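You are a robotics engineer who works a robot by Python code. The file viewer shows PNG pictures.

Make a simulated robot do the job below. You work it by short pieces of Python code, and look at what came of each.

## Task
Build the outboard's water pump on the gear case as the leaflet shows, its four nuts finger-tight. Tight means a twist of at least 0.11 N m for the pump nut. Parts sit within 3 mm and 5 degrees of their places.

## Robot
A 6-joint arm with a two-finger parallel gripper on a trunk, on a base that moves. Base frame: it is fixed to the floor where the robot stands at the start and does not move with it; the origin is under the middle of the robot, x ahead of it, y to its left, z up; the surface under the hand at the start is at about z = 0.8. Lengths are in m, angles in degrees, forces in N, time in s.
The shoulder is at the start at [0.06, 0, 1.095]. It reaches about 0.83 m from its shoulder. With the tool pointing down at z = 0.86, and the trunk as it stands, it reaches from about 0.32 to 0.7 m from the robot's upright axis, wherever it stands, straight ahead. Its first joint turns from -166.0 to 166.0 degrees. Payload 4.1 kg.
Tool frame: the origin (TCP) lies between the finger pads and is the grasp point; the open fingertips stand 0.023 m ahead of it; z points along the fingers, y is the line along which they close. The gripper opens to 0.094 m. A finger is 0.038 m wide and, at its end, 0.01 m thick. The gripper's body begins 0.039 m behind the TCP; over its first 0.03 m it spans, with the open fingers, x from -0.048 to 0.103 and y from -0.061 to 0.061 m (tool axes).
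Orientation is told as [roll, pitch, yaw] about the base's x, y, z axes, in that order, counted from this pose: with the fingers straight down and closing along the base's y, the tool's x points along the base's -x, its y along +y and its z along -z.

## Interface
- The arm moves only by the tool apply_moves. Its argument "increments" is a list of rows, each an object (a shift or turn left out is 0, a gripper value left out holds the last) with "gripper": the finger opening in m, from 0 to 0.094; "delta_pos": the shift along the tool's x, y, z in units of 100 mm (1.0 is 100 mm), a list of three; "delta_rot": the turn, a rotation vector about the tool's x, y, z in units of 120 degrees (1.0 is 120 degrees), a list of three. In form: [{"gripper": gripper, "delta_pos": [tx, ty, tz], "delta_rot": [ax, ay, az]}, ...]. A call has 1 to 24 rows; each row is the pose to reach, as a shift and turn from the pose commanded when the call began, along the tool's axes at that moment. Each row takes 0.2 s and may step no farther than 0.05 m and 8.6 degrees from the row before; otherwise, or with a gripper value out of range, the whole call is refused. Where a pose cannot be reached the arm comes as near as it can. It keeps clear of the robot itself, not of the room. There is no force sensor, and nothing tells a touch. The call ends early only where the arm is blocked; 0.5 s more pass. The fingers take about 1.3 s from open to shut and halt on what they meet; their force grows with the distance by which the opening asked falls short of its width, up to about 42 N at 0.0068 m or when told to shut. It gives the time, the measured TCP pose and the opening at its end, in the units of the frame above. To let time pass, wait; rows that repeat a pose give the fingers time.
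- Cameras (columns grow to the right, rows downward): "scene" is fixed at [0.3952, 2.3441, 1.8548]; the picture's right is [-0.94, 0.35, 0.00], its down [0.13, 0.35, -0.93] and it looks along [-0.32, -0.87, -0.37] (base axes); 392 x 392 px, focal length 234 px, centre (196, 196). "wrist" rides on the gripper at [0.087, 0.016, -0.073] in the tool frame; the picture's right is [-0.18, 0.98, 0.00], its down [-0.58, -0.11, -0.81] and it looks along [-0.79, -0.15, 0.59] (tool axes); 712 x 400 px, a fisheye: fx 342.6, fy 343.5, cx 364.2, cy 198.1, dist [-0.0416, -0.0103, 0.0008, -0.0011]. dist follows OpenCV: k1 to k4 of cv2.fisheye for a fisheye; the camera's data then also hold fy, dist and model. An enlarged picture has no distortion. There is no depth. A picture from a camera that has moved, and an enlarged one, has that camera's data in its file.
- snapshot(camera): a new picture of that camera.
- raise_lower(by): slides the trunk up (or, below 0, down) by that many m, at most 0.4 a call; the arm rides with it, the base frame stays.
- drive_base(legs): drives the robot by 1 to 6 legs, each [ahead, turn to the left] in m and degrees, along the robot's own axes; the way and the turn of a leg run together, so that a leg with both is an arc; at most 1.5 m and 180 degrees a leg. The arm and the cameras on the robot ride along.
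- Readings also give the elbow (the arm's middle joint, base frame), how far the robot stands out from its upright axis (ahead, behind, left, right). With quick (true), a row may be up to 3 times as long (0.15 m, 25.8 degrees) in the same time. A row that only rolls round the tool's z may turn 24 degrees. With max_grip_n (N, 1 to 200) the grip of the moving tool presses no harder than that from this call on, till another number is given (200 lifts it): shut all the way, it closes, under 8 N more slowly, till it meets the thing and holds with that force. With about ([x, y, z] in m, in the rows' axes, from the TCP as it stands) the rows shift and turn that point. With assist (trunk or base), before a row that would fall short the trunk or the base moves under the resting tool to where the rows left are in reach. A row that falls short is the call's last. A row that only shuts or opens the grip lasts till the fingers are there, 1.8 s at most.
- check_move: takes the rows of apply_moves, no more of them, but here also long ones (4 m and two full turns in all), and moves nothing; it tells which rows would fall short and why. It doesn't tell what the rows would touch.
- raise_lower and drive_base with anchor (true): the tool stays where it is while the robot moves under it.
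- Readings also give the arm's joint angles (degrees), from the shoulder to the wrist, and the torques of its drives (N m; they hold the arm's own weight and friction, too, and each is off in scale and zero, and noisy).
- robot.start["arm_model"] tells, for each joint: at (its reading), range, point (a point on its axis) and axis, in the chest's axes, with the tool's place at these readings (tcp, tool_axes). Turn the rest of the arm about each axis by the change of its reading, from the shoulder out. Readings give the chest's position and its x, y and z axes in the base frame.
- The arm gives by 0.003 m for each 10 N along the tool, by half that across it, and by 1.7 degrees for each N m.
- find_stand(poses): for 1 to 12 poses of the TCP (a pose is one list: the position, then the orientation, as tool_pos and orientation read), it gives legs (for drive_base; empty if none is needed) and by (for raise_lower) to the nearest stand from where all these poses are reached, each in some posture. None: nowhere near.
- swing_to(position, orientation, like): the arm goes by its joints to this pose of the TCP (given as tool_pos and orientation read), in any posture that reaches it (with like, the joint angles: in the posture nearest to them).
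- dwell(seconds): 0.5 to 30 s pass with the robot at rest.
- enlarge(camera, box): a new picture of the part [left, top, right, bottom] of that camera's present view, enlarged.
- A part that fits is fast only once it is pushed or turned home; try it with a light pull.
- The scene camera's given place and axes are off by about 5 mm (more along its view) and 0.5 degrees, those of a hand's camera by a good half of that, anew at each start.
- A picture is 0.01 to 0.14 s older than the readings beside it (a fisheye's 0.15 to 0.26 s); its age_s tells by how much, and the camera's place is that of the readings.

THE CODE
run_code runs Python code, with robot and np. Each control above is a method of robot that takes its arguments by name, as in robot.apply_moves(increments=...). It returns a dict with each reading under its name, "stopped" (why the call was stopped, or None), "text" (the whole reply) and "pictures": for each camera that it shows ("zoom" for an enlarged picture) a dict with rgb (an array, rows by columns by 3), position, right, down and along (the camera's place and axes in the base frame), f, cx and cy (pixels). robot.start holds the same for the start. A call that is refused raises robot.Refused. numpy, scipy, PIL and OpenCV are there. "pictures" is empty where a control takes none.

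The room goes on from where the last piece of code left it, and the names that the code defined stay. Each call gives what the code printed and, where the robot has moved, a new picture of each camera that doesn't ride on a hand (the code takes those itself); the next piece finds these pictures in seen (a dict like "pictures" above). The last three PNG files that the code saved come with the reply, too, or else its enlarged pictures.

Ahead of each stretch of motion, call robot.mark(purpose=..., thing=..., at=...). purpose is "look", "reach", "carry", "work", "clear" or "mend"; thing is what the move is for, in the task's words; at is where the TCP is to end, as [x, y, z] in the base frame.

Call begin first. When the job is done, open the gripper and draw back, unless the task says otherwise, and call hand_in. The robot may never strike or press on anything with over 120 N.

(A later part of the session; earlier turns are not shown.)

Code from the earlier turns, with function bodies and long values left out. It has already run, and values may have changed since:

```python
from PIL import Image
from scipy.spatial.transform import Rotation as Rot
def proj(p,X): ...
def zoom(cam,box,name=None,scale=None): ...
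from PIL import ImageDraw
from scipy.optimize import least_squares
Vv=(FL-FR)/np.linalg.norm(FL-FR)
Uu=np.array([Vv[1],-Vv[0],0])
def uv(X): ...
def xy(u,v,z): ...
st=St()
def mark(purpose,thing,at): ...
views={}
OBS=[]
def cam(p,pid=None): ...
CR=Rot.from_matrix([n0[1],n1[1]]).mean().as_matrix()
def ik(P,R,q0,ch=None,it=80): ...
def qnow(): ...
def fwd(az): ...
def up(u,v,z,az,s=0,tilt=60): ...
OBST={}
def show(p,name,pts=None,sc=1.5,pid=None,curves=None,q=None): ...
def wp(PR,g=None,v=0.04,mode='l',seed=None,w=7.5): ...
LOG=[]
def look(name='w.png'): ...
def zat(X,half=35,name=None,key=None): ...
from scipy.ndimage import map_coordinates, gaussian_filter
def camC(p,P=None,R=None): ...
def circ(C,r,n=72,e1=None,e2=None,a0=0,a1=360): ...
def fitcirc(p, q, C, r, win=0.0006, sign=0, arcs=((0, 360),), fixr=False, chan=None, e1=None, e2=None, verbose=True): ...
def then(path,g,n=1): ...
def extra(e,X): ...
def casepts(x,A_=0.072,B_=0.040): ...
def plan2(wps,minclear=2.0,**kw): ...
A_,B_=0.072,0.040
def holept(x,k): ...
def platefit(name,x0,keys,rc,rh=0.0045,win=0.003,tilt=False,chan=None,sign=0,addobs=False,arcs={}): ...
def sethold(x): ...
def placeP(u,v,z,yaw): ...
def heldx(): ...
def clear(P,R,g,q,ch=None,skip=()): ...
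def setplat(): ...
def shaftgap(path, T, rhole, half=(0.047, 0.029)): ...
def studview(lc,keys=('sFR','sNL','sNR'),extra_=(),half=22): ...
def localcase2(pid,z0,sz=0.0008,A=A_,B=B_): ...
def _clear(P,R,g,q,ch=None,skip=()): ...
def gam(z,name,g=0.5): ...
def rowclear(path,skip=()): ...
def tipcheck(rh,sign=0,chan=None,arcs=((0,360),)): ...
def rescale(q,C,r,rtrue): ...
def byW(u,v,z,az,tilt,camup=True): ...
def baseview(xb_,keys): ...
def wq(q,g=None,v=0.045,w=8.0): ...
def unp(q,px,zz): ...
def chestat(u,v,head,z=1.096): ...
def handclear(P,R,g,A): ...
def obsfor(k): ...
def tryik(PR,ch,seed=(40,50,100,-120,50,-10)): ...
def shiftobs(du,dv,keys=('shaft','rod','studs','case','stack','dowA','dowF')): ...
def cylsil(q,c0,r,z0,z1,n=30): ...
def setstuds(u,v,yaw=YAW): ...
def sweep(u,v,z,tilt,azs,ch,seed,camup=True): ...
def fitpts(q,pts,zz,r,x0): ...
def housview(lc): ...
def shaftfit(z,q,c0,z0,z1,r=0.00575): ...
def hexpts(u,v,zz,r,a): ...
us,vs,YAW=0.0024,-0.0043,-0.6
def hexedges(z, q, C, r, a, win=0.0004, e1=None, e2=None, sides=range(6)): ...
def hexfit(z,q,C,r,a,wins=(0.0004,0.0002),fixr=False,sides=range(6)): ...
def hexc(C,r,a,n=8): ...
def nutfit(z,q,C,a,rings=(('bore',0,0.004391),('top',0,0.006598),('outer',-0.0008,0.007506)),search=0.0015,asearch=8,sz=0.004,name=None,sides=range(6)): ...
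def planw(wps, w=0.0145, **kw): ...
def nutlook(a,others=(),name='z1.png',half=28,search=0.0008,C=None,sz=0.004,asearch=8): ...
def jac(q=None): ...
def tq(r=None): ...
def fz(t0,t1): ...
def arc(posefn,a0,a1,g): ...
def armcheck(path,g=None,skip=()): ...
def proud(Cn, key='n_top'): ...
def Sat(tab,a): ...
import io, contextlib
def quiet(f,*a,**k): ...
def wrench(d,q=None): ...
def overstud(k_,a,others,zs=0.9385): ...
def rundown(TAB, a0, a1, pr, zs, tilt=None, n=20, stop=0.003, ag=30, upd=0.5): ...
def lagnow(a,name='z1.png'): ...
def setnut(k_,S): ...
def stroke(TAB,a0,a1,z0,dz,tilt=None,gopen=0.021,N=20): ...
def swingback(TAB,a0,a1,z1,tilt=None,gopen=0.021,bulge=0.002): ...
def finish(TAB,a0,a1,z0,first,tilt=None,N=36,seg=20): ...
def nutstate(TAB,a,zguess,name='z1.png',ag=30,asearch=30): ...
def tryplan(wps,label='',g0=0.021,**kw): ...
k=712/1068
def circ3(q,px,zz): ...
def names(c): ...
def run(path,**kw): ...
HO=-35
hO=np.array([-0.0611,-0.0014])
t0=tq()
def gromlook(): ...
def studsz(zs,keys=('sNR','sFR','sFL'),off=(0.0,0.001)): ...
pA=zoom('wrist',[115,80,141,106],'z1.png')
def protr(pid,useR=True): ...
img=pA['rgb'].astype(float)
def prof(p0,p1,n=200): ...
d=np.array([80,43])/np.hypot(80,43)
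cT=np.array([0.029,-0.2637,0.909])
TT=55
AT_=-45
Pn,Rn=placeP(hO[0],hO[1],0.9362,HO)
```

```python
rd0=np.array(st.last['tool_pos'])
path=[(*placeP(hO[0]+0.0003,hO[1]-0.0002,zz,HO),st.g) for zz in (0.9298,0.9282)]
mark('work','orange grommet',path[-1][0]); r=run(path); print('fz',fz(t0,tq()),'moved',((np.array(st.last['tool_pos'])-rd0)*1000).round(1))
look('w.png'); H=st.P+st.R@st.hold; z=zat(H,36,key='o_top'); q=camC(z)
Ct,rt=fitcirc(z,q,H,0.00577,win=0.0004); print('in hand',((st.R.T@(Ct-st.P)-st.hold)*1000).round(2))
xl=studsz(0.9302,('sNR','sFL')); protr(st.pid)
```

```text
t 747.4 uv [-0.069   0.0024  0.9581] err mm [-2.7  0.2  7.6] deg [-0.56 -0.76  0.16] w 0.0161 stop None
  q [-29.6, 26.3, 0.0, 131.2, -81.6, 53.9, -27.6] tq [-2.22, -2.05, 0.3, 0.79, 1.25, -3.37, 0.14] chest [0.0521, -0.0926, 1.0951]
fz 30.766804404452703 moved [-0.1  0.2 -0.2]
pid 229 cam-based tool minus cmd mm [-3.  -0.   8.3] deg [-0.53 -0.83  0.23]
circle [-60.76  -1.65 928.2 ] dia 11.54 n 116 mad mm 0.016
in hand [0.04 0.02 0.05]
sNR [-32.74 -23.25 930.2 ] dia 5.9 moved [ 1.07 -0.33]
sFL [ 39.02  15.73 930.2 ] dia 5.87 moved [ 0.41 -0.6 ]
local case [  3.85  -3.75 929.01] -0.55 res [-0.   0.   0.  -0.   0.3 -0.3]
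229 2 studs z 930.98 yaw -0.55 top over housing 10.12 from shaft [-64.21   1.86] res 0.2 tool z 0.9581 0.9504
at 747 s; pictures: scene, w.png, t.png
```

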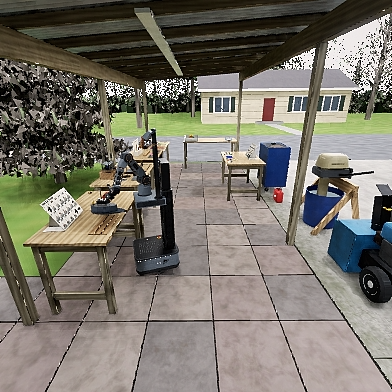

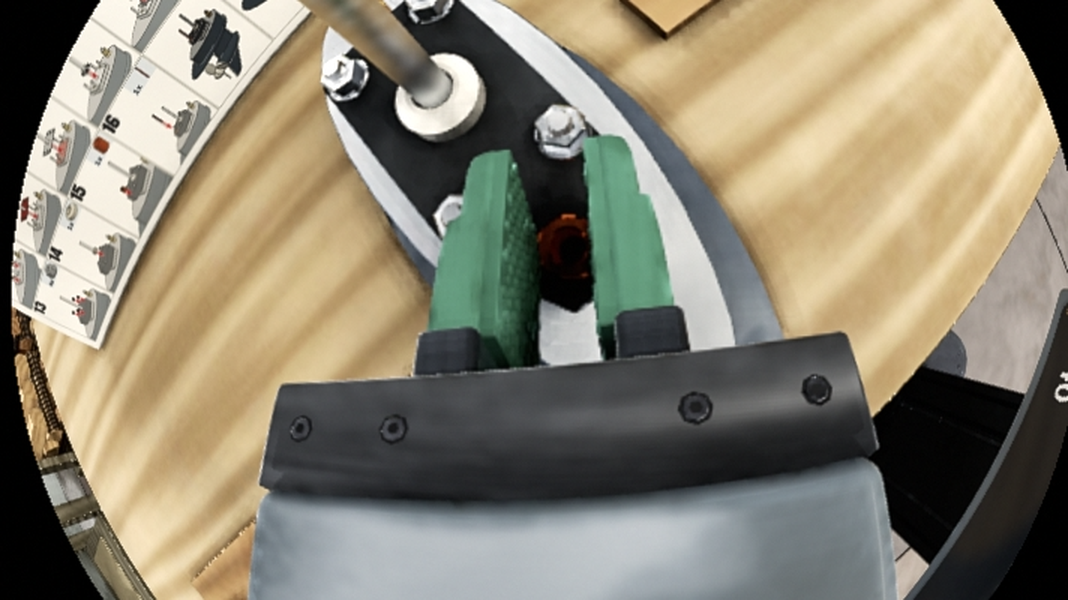

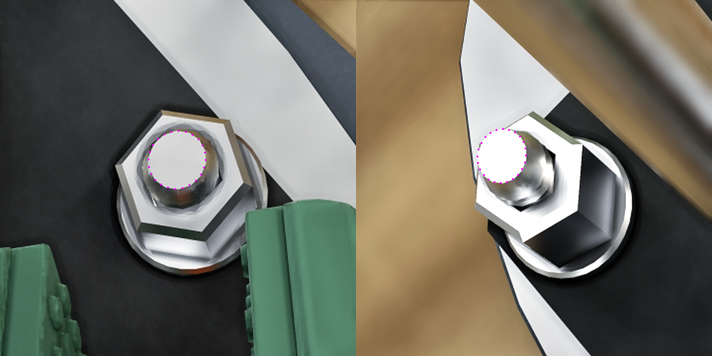

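```python
path=[(*placeP(hO[0],hO[1],zz,HO),st.g) for zz in (0.9322,0.9362)]
mark('clear','orange grommet',path[-1][0]); r=run(then(path,0.026))
look(None); z=zat(xy(hO[0],hO[1],0.9362),36,key='o_rel',name='z2.png'); q=camC(z)
Cg,rg=fitcirc(z,q,xy(hO[0],hO[1],0.9365),0.00577,win=0.0012); xl=studsz(0.939,('sNR','sFL'))
print('grommet from shaft',((uv(Cg)[:2]-xl[:2])*1000).round(2)); GREL=(uv(Cg).copy(),xl.copy(),rg)
wps=[wp((st.P+[0,0,0.024],st.R),g=0.026,v=0.012),wp(up(-0.05,-0.07,0.965,-38,0,54),g=0.030,v=0.03),wp(up(-0.005,-0.215,0.885,-45,0,TT),v=0.035,mode='j'),wp(up(cT[0],cT[1],0.838,AT_,0.028,TT),v=0.022)]
path=plan2(wps,minclear=4,skip=('grommet',))
mark('reach','copper tube',path[-1][0]); r=run(path)
look('w.png'); zf=zat(xy(cT[0],cT[1],0.812),30,key='t_foot',name='z1.png')
```

```text
t 748.5 uv [-0.0689  0.0029  0.9569] err mm [-2.3  0.5 -1.6] deg [-0.08 -0.06  0.36] w 0.0259 stop None
  q [-29.3, 25.9, 0.0, 131.3, -81.0, 53.4, -28.5] tq [0.3, -14.0, 0.15, -3.5, -0.3, 0.77, -0.01] chest [0.0529, -0.0924, 1.0959]
pid 230 cam-based tool minus cmd mm [-2.1  0.1 -1. ] deg [-0.23 -0.1   0.38]
circle [-60.34  -2.04 936.5 ] dia 10.84 n 102 mad mm 0.06
sNR [-32.88 -23.61 939.  ] dia 5.93 moved [ 0.93 -0.69]
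sFL [ 39.9   15.49 939.  ] dia 5.96 moved [ 1.29 -0.83]
local case [  3.26  -4.06 939.41] -0.79 res [ 0.  -0.2 -0.1  0.2 -1.   0.1]
grommet from shaft [-63.6    2.03]
14 rows; end q [  13.   43.  130. -126.   51.   -7.] range [ -29.   18.  130. -126.   49.  -34.] [ 13.  43. 137. -79.  54.  -7.]
  clear [('tip', 'sNL', 5.9, 0), ('tip', 'tube', 11.2, 13), ('finger', 'hous', 19.9, 0), ('tip', 'sNR', 22.4, 3), ('finger', 'tube', 23.5, 13)]
t 751.7 uv [ 0.0023 -0.2388  0.8658] err mm [-1.3 -0.5 -1. ] deg [0.06 0.35 0.05] w 0.0302 stop None
  q [13.2, 43.2, 0.0, 130.6, -126.7, 51.0, -6.4] tq [-0.16, -15.66, 0.15, -2.17, -0.09, 1.04, 0.03] chest [0.053, -0.0925, 1.096]
pid 231 cam-based tool minus cmd mm [-1.1 -1.5 -1.3] deg [-0.16  0.32  0.13]
at 752 s; pictures: scene, t.png, w.png, z1.png
```

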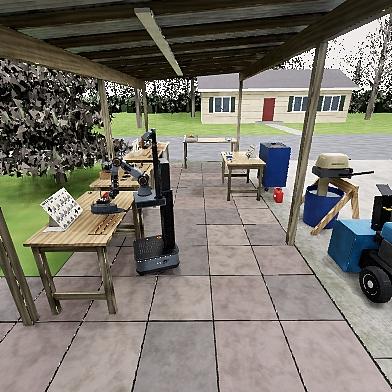

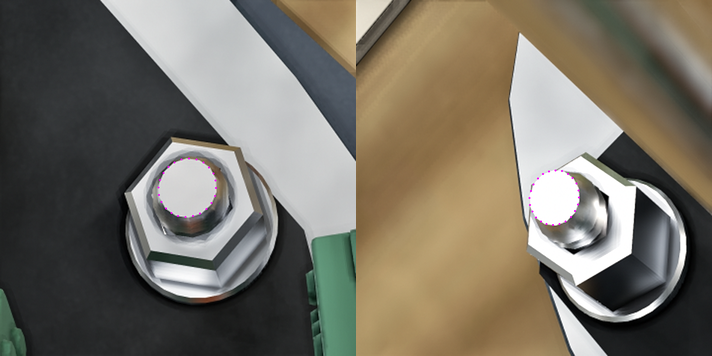

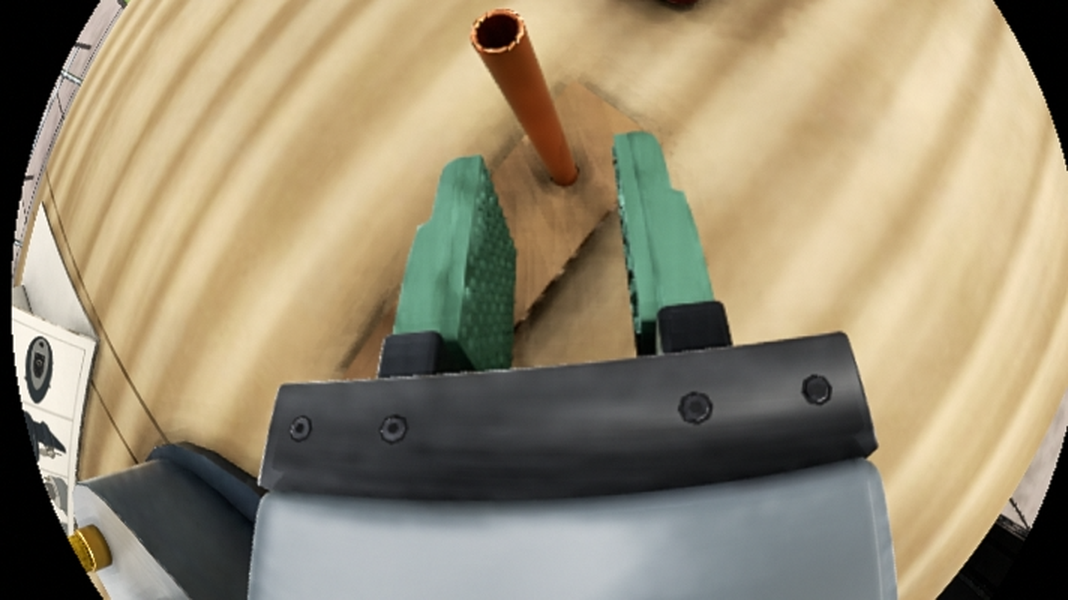

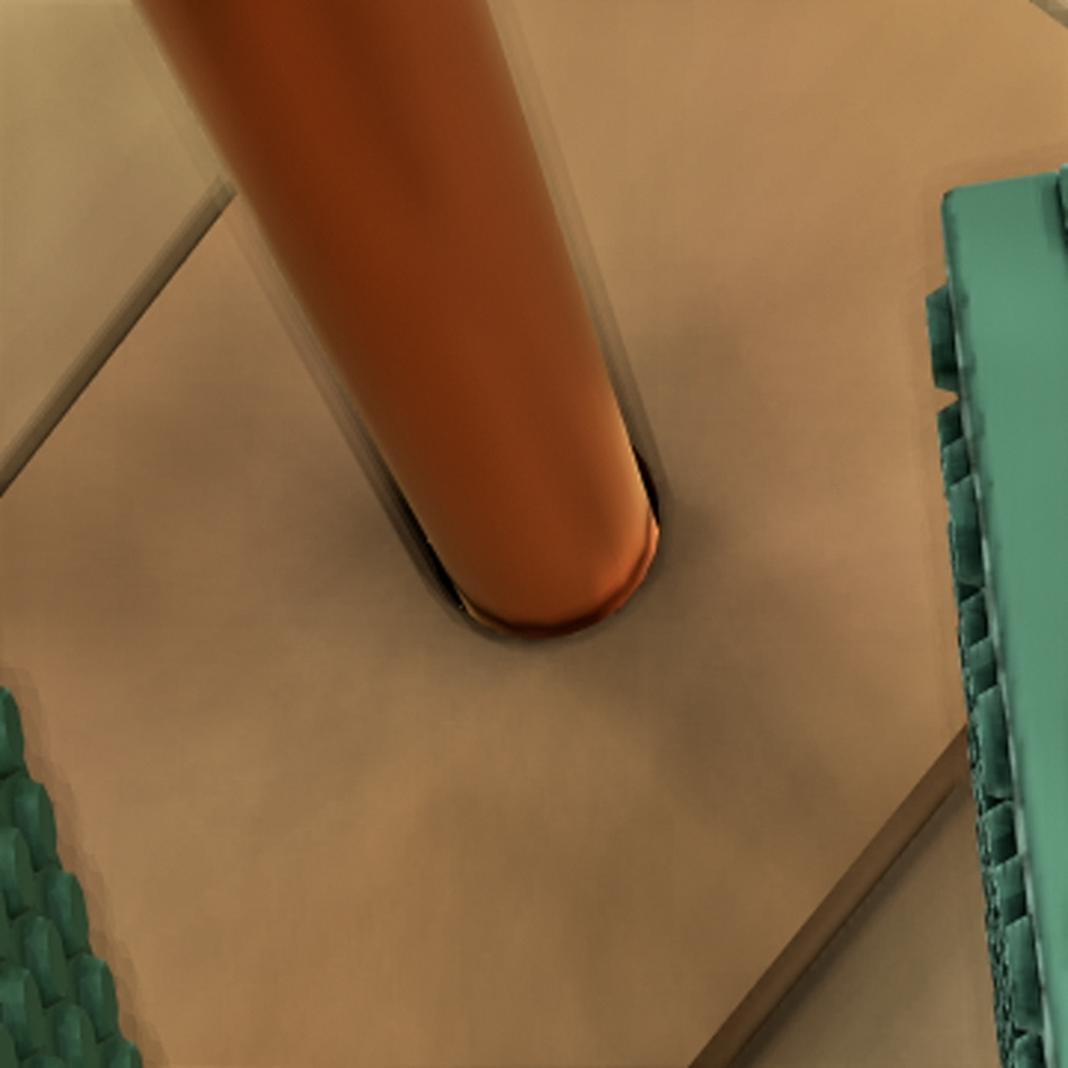

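```python
zt=zat(xy(cT[0],cT[1],0.909),28,key='t_top',name='z1.png'); zm=zat(xy(cT[0],cT[1],0.875),75,key='t_mid',name='z2.png')
Image.fromarray(views['o_rel']['rgb']).resize((1068,1068),Image.LANCZOS).save('a.png')
```

```text
at 752 s; pictures: z1.png, z2.png, a.png
```

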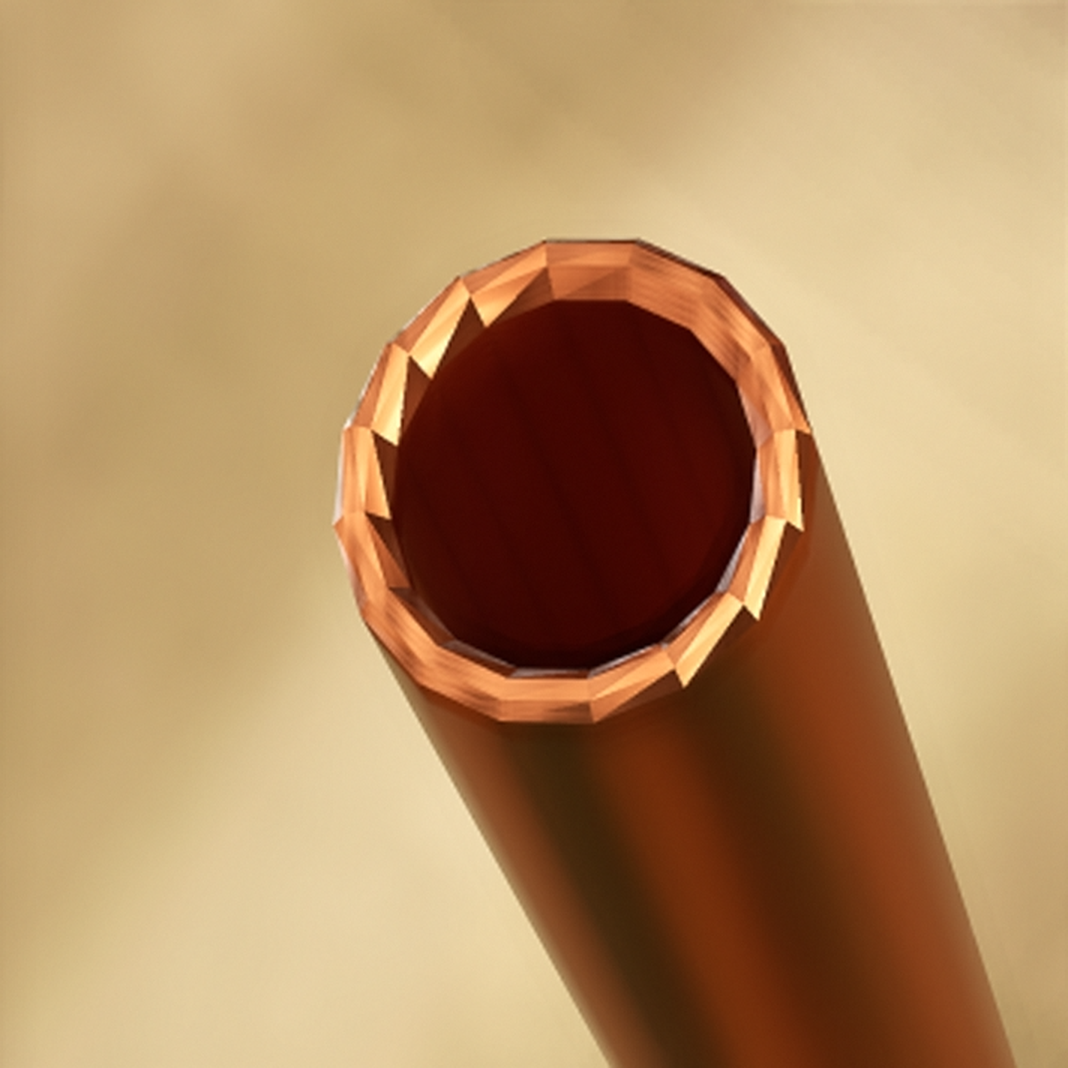

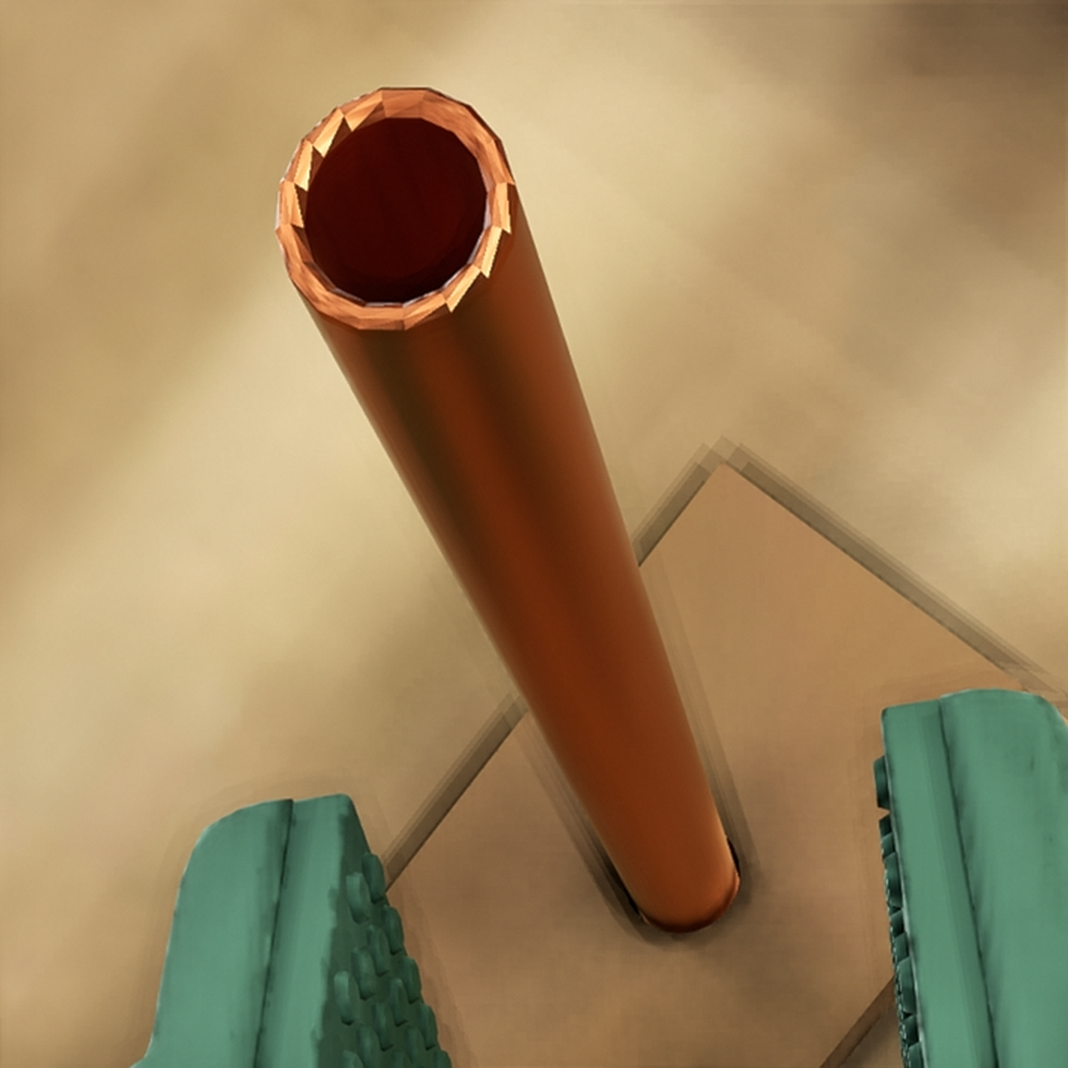

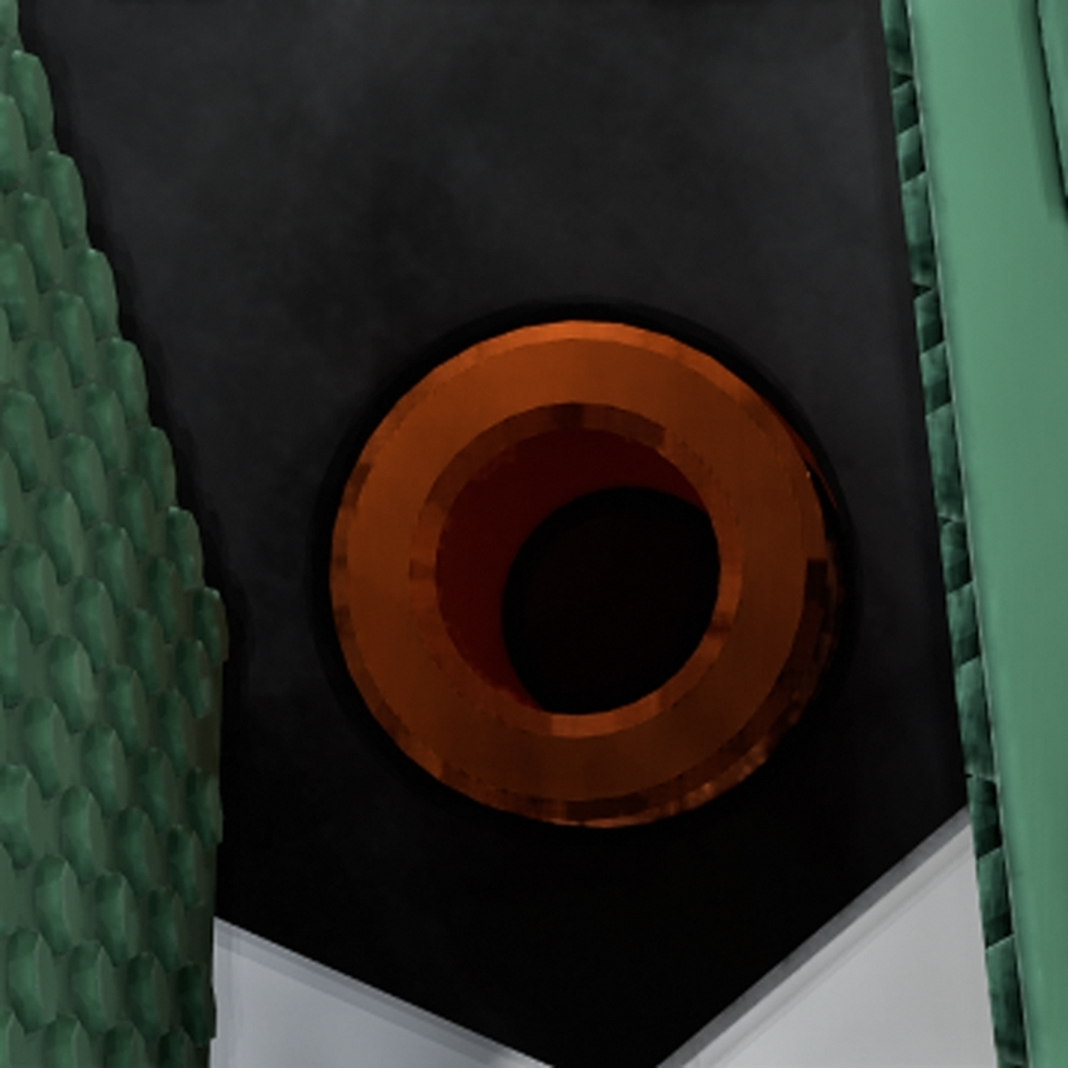

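```python
def edgepts(z,p0,p1,w=8,n=40,chan=(1,-2,0.0)):
    img=gaussian_filter(z['rgb'].astype(float)@np.array(chan),0.8); p0=np.array(p0)*k; p1=np.array(p1)*k; d=(p1-p0)/np.linalg.norm(p1-p0); nn=np.array([-d[1],d[0]]); out=[]; ss=np.linspace(-w,w,81)
    for t in np.linspace(0,1,n):
        X=p0+(p1-p0)*t+ss[:,None]*nn; I=map_coordinates(img,[X[:,1]-0.5,X[:,0]-0.5],order=1); g_=abs(gaussian_filter(np.gradient(I),2)); out.append(X[g_.argmax()])
    return np.array(out)
def rays(q,px):
    X=unp(q,px,0.7); D=X-q['position']; return D/np.linalg.norm(D,axis=1)[:,None]
qm=camC(zm); qf=camC(zf); qt=camC(zt); cp=qm['position']
EL=edgepts(zm,(312,312),(600,848),chan=(0,1,0)); ER=edgepts(zm,(520,200),(718,810),chan=(0,1,0))
Ns=[]
for E in (EL,ER):
    D=rays(qm,E); n=np.linalg.svd(D)[2][-1]; res=D@n; D=D[abs(res)<2*np.median(abs(res))+1e-5]; n=np.linalg.svd(D)[2][-1]; Ns.append(n); print('res px',(abs(D@n).max()*qm['f']).round(2),len(D))
ax=np.cross(*Ns); ax/=np.linalg.norm(ax); ax*=np.sign(ax[2]); print('axis lean deg (u,v)',np.degrees([ax@Uu,ax@Vv]).round(2),'along heading/side',np.degrees([ax@fwd(AT_),ax@fwd(AT_+90)]).round(2))
half=0.5*np.arccos(abs(Ns[0]@Ns[1])); 
Ch_,rh_=circ3(qf,[(432,548),(460,604),(500,632),(545,638),(600,623),(640,587),(659,535),(650,475)],0.811); Ch_,rh_=fitcirc(zf,qf,Ch_,rh_,win=0.0002,sign=1,arcs=((AT_+110,AT_+290),),chan=(0,1,0))
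dist=np.linalg.norm(np.cross(Ch_-cp,ax)); print('tube dia',round(2000*dist*np.sin(half),2))
Ctp,rtp=circ3(qt,[(335,523),(348,424),(393,340),(463,274),(548,240),(640,239),(724,276),(785,343),(811,432),(803,530),(757,618),(684,686),(594,723),(500,722)],0.9105)
for dia in (0.0092,0.0094,0.0095,0.0096): t=dia/2/rtp; print(dia,(uv(cp+(Ctp-cp)*t)*1000).round(2))
```

```text
res px 0.29 29
res px 0.8 35
axis lean deg (u,v) [-0.73  0.17] along heading/side [-0.63 -0.4 ]
circle [  31.12 -263.43  811.  ] dia 10.16 n 31 mad mm 0.025
tube dia 9.11
0.0092 [  29.96 -263.3   910.77]
0.0094 [  30.88 -263.79  909.21]
0.0095 [  31.35 -264.04  908.43]
0.0096 [  31.81 -264.28  907.65]
at 752 s; pictures: none, as the robot has not moved
```

```python
cT=np.array([0.0308,-0.2634,0.9108])
path=plan2([wp(up(cT[0],cT[1],0.8288,AT_,0.006,TT),g=0.022,v=0.012),wp(up(cT[0],cT[1],0.8288,AT_,-0.001,TT),g=0.022,v=0.007)],skip=('tube',))
mark('reach','copper tube',path[-1][0]); r=run(then(path,0.004),max_grip_n=28)
look('w.png'); zt=zat(xy(cT[0],cT[1],0.9108),40,key='t_top',name='z1.png'); zm=zat(xy(cT[0],cT[1],0.88),90,key='t_mid',name='z2.png')
```

```text
5 rows; end q [  17.   46.  126. -129.   49.   -8.] range [  14.   43.  126. -129.   49.   -8.] [  17.   46.  130. -127.   51.   -7.]
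  clear [('tip', 'holder', 18.8, 3), ('tip', 'bench', 31.0, 3), ('finger', 'holder', 31.4, 3), ('bump', 'holder', 32.4, 4), ('bump', 'bench', 42.8, 3)]
t 754.1 uv [ 0.0242 -0.2577  0.8564] err mm [-1.7  0.8 -1.2] deg [0.32 0.02 0.32] w 0.0083 stop None
  q [17.0, 45.8, 0.0, 125.8, -129.6, 49.1, -7.9] tq [0.02, -16.41, 0.36, -2.43, -0.12, 0.97, 0.07] chest [0.0529, -0.0925, 1.096]
pid 232 cam-based tool minus cmd mm [-0.7  0.9 -1.4] deg [0.26 0.1  0.24]
at 754 s; pictures: scene, w.png, z1.png, z2.png
```

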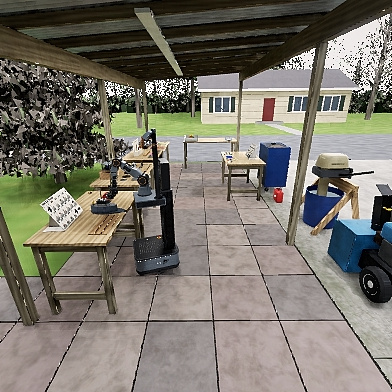

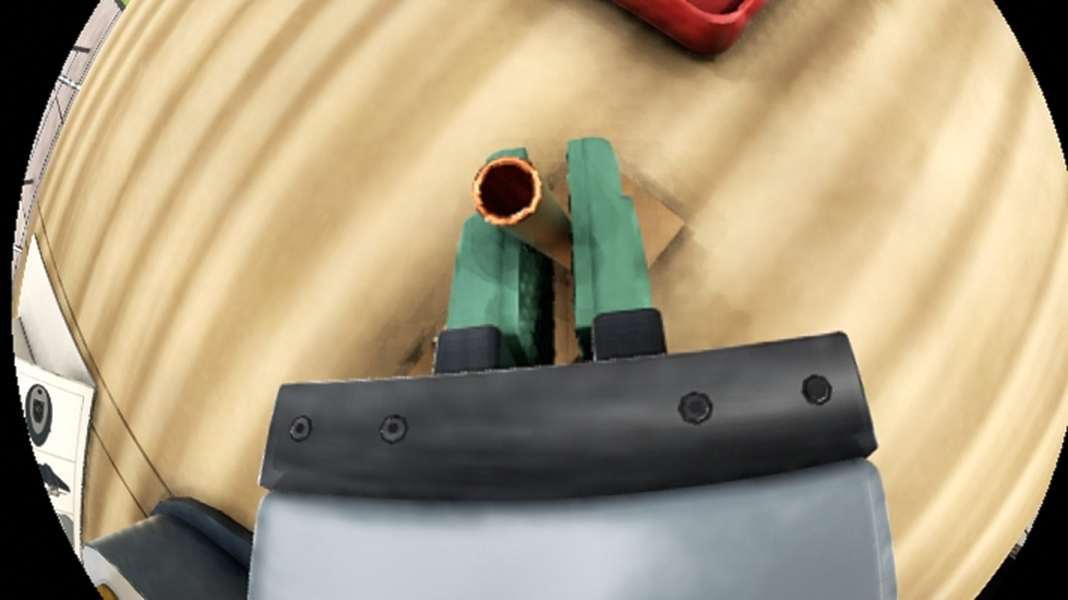

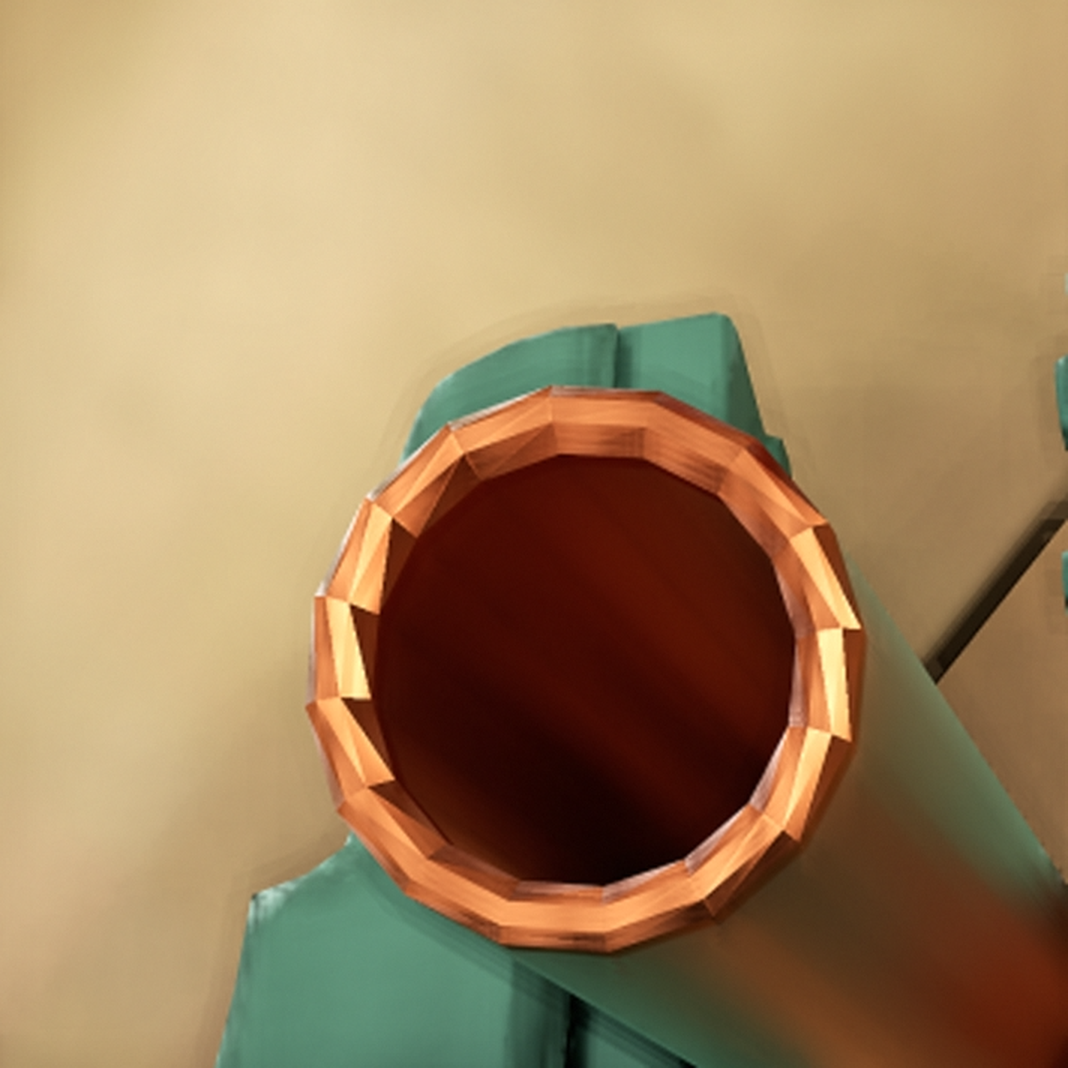

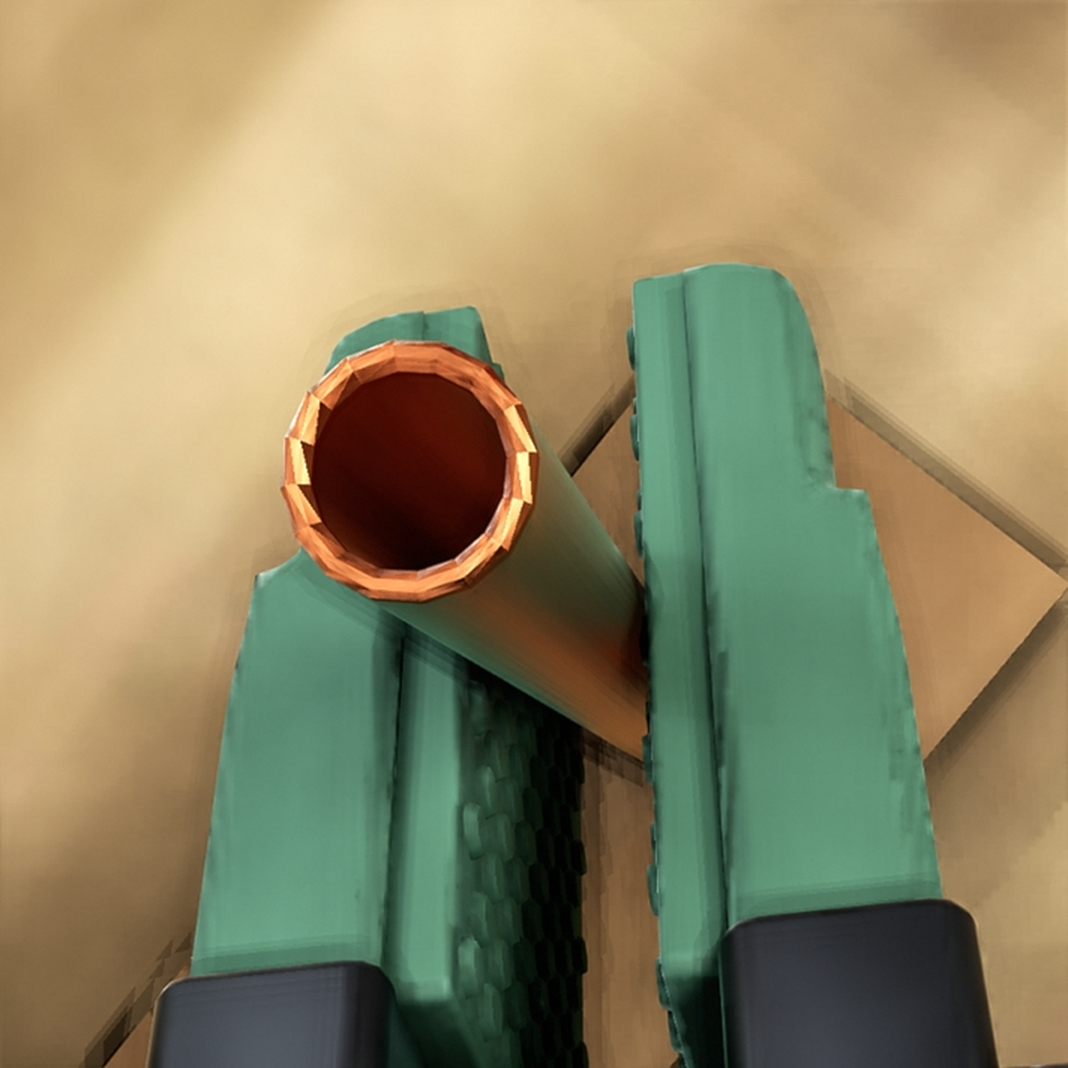

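```python
qm=camC(zm); qt=camC(zt); cp=qm['position']
Ctp,rtp=circ3(qt,[(306,706),(316,596),(368,498),(451,425),(553,386),(657,392),(752,438),(825,520),(861,629),(852,741),(799,840),(715,920),(608,951),(500,943),(405,892),(338,808)],0.9105)
t=0.0046/rtp; Top=cp+(Ctp-cp)*t; print('top',(uv(Top)*1000).round(2))
EL=edgepts(zm,(390,609),(632,753),w=5,chan=(1,1,1)); ER=edgepts(zm,(548,437),(634,574),w=5,chan=(1,-0.3,0))
DL,DR=rays(qm,EL),rays(qm,ER)
def axfit(DL,DR,Top,cp,r=0.00456):
    def f(x):
        B=xy(x[0],x[1],Top[2]-0.110); a=(Top-B)/np.linalg.norm(Top-B); out=[]
        for D in (DL,DR):
            n=np.cross(D,a); n/=np.linalg.norm(n,axis=1)[:,None]; out.append((abs(n@(B-cp))-r)*1e4)
        return np.concatenate(out)
    s=least_squares(f,uv(Top)[:2],loss='cauchy',f_scale=0.3,x_scale=1e-3); print('bottom',(s.x*1000).round(2),'res mm',(np.median(s.fun[:len(DL)])/10).round(3),(np.median(s.fun[len(DL):])/10).round(3),(np.median(abs(s.fun))/10).round(3)); return xy(*s.x,Top[2]-0.110)
Bot=axfit(DL,DR,Top,cp)
print('tool coords top',(st.R.T@(Top-st.P)*1000).round(2),'bottom',(st.R.T@(Bot-st.P)*1000).round(2))
a_=(Top-Bot)/np.linalg.norm(Top-Bot); print('lean along/side',np.degrees([a_@fwd(AT_),a_@fwd(AT_+90)]).round(2))
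im=Image.fromarray(zm['rgb']).resize((1068,1068),Image.LANCZOS); d=ImageDraw.Draw(im)
for u_,v_ in np.r_[EL,ER]*1.5: d.ellipse([u_-1,v_-1,u_+1,v_+1],fill='magenta')
im.save('z2.png')
```

```text
top [  30.27 -263.09  910.77]
bottom [  30.35 -263.55] res mm 0.011 0.008 0.018
tool coords top [ 47.23   0.15 -25.32] bottom [-42.66   0.42  38.08]
lean along/side [-0.2   0.14]
at 754 s; pictures: z2.png
```

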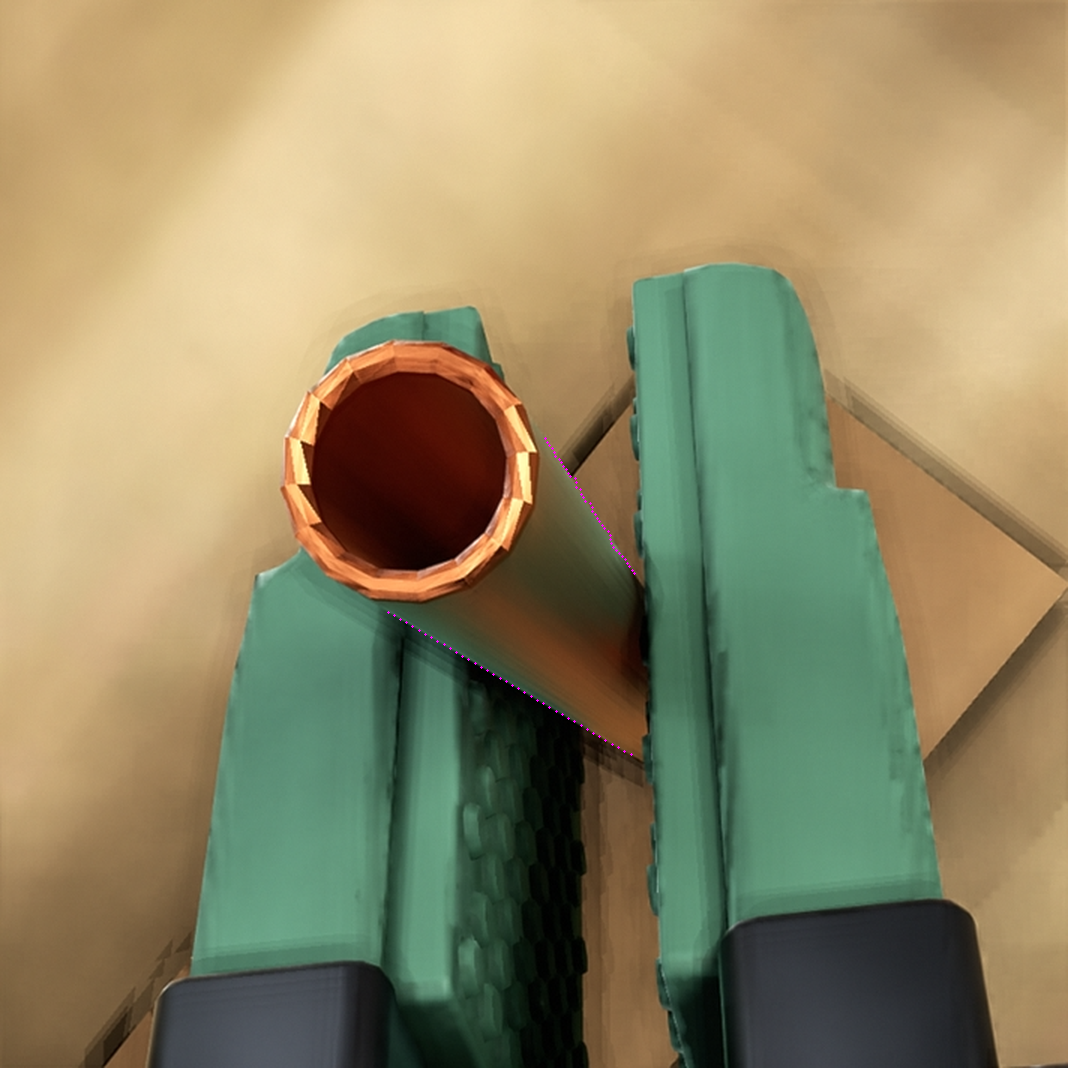

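```python
hb=st.R.T@(Bot-st.P); hb[1]=0.00022; Bot=st.P+st.R@hb; cT2=uv(Bot); TOPH=st.R.T@(Top-st.P)
OBST.pop('tube',None); sethold(np.r_[cT2,AT_,0,0]); st.box=((-0.0046,-0.0046,0),(0.0046,0.0046,0.110)); st.boxskip=('holder',)
HT=-35; hG=np.array([-0.0608,-0.0016])
wps=[wp(placeP(cT2[0],cT2[1],0.822,AT_),v=0.008),wp(placeP(cT2[0]-0.003,cT2[1]+0.003,0.865,AT_),v=0.025),wp(placeP(-0.055,-0.07,0.958,-37),v=0.038,mode='j',w=7),wp(placeP(hG[0]-0.001,hG[1]-0.004,0.956,HT),v=0.025),wp(placeP(hG[0],hG[1],0.9410,HT),v=0.008)]
path=planw(wps,w=0.0092,minclear=3)
print([ (uv(p+r_@st.hold)*1000).round(1).tolist() for p,r_,g_ in path])
```

```text
17 rows; end q [-30.  20. 131. -77.  56. -35.] range [ -30.   13.  126. -129.   46.  -38.] [ 17.  45. 138. -77.  57.  -9.]
  clear [('part', 'grommet', 4.8, 16), ('tip', 'holder', 21.1, 0), ('part', 'sNR', 25.1, 12), ('tip', 'shaft', 29.9, 16), ('tip', 'bench', 33.2, 0)]
[[30.5, -263.4, 803.0], [30.5, -263.4, 808.8], [30.4, -263.3, 817.7], [29.6, -262.6, 833.1], [28.3, -257.2, 855.1], [26.4, -238.3, 876.5], [21.9, -207.3, 894.8], [12.8, -174.8, 911.7], [-1.1, -142.9, 927.0], [-19.8, -112.3, 940.6], [-40.8, -83.7, 951.6], [-54.5, -57.3, 956.7], [-59.0, -32.1, 956.8], [-60.8, -12.9, 954.3], [-61.3, -3.8, 948.7], [-60.9, -2.2, 943.2], [-60.8, -1.6, 941.0]]
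at 754 s; pictures: none, as the robot has not moved
```

```python
mark('carry','copper tube',path[-1][0]); r=run(path)
look('w.png'); st.boxskip=('grommet','hous')
zg=zat(xy(hG[0],hG[1],0.9365),30,key='t_over'); q=camC(zg); Bn=st.P+st.R@st.hold
zz=dict(zg); zz['rgb']=(np.clip(zg['rgb']/200.,0,1)**0.6*255).astype(np.uint8)
show(zz,'z1.png',q=q,curves=[circ(xy(hG[0],hG[1],0.9357),0.00866,72),circ(xy(hG[0],hG[1],0.9365),0.00577,48),circ(Bn,0.0046,24)])
xl=studsz(0.939,('sNR','sFL','sFR'),off=(0.0006,0.0008))
```

```text
t 757.9 uv [-0.0675  0.0014  0.9976] err mm [-1.3 -1.1 -0.2] deg [ 0.03 -0.05  0.04] w 0.0083 stop None
  q [-29.8, 19.9, 0.0, 131.5, -77.5, 56.4, -34.8] tq [-0.58, -13.51, 0.02, -4.62, -0.4, 0.88, 0.0] chest [0.0529, -0.0924, 1.096]
pid 233 cam-based tool minus cmd mm [-1.4 -0.6 -0.2] deg [-0.15 -0.15 -0.03]
sNR [-32.52 -23.8  939.  ] dia 5.84 moved [ 0.69 -0.68]
sFL [ 39.3   16.49 939.  ] dia 5.96 moved [0.09 0.37]
sFR [ 38.96 -23.62 939.  ] dia 5.95 moved [0.17 0.25]
local case [  3.49  -3.69 938.54] 0.08 res [-0.4  2.1  3.1 -0.3 -2.6 -2.   3.4 -0.1]
at 758 s; pictures: scene, w.png, z1.png, t.png
```

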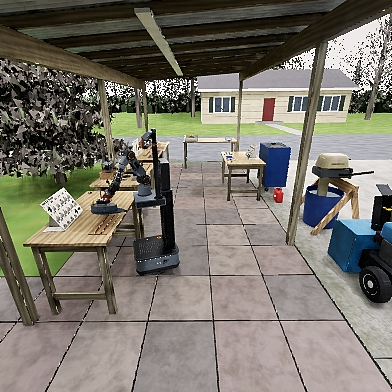

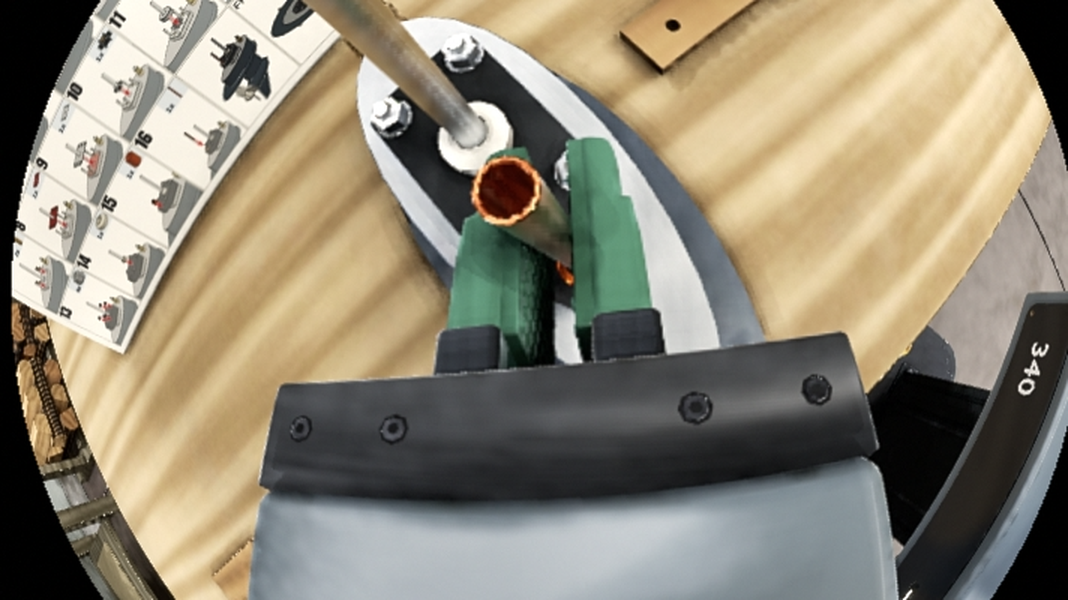

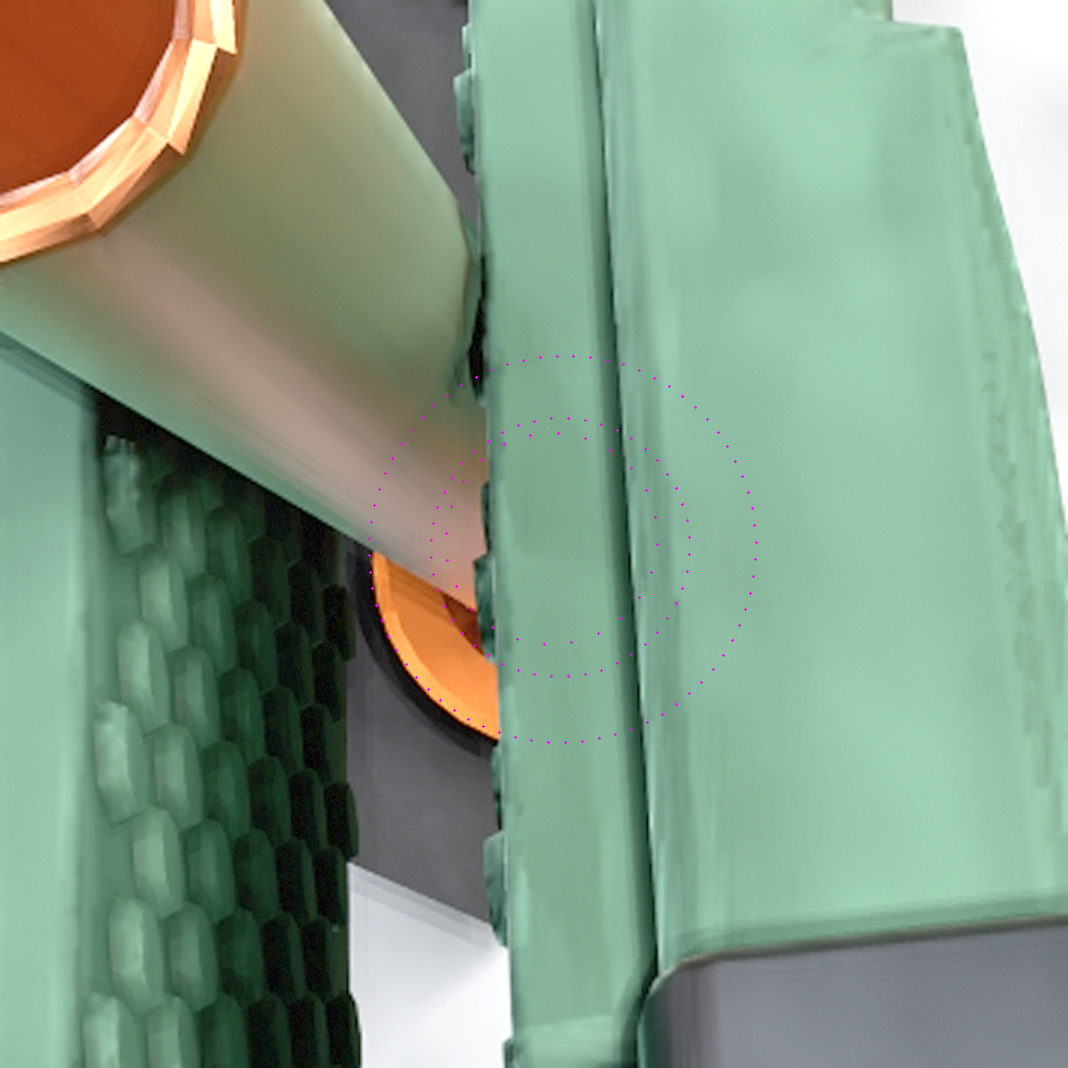

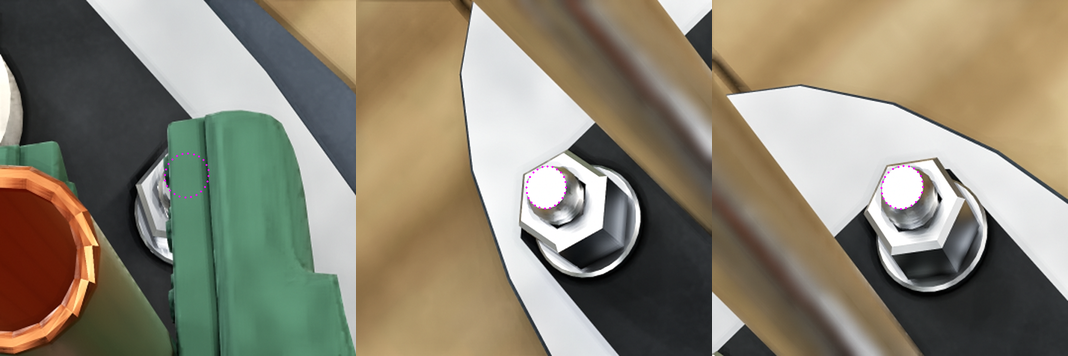

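```python
OBS[:]=[o for o in OBS if not (o[1]==st.pid and o[2]=='sNR')]
xl=localcase2(st.pid,0.939,0.002); print('grommet from studs',((xl[:2]+[-0.0639,0.0018])*1000).round(2))
Cg,rg=fitcirc(zg,q,xy(hG[0],hG[1],xl[2]-0.0029-0.0008),0.00866,win=0.0005,sign=-1,arcs=((HT+105,HT+165),),fixr=True,chan=(1,0,-1))
zt=zat(st.P+st.R@TOPH,40,key='t_top'); qt=camC(zt); show(zt,'z2.png',q=qt,curves=[circ(st.P+st.R@TOPH,0.0046,48)])
show(zz,'z1.png',q=q,curves=[circ(Cg,0.00866,72),circ(Cg+[0,0,0.0008],0.00577,48)])
zoom('scene',[104,196,112,204],'s.png',2);
```

```text
local case [  2.79  -3.23 939.49] -0.53 res [-0.1 -0.2  0.1  0.2  0.4  0.2]
grommet from studs [-61.11  -1.43]
circle [-61.2   -1.5  935.79] dia 17.32 n 17 mad mm 0.01
at 758 s; pictures: z2.png, z1.png, s.png
```

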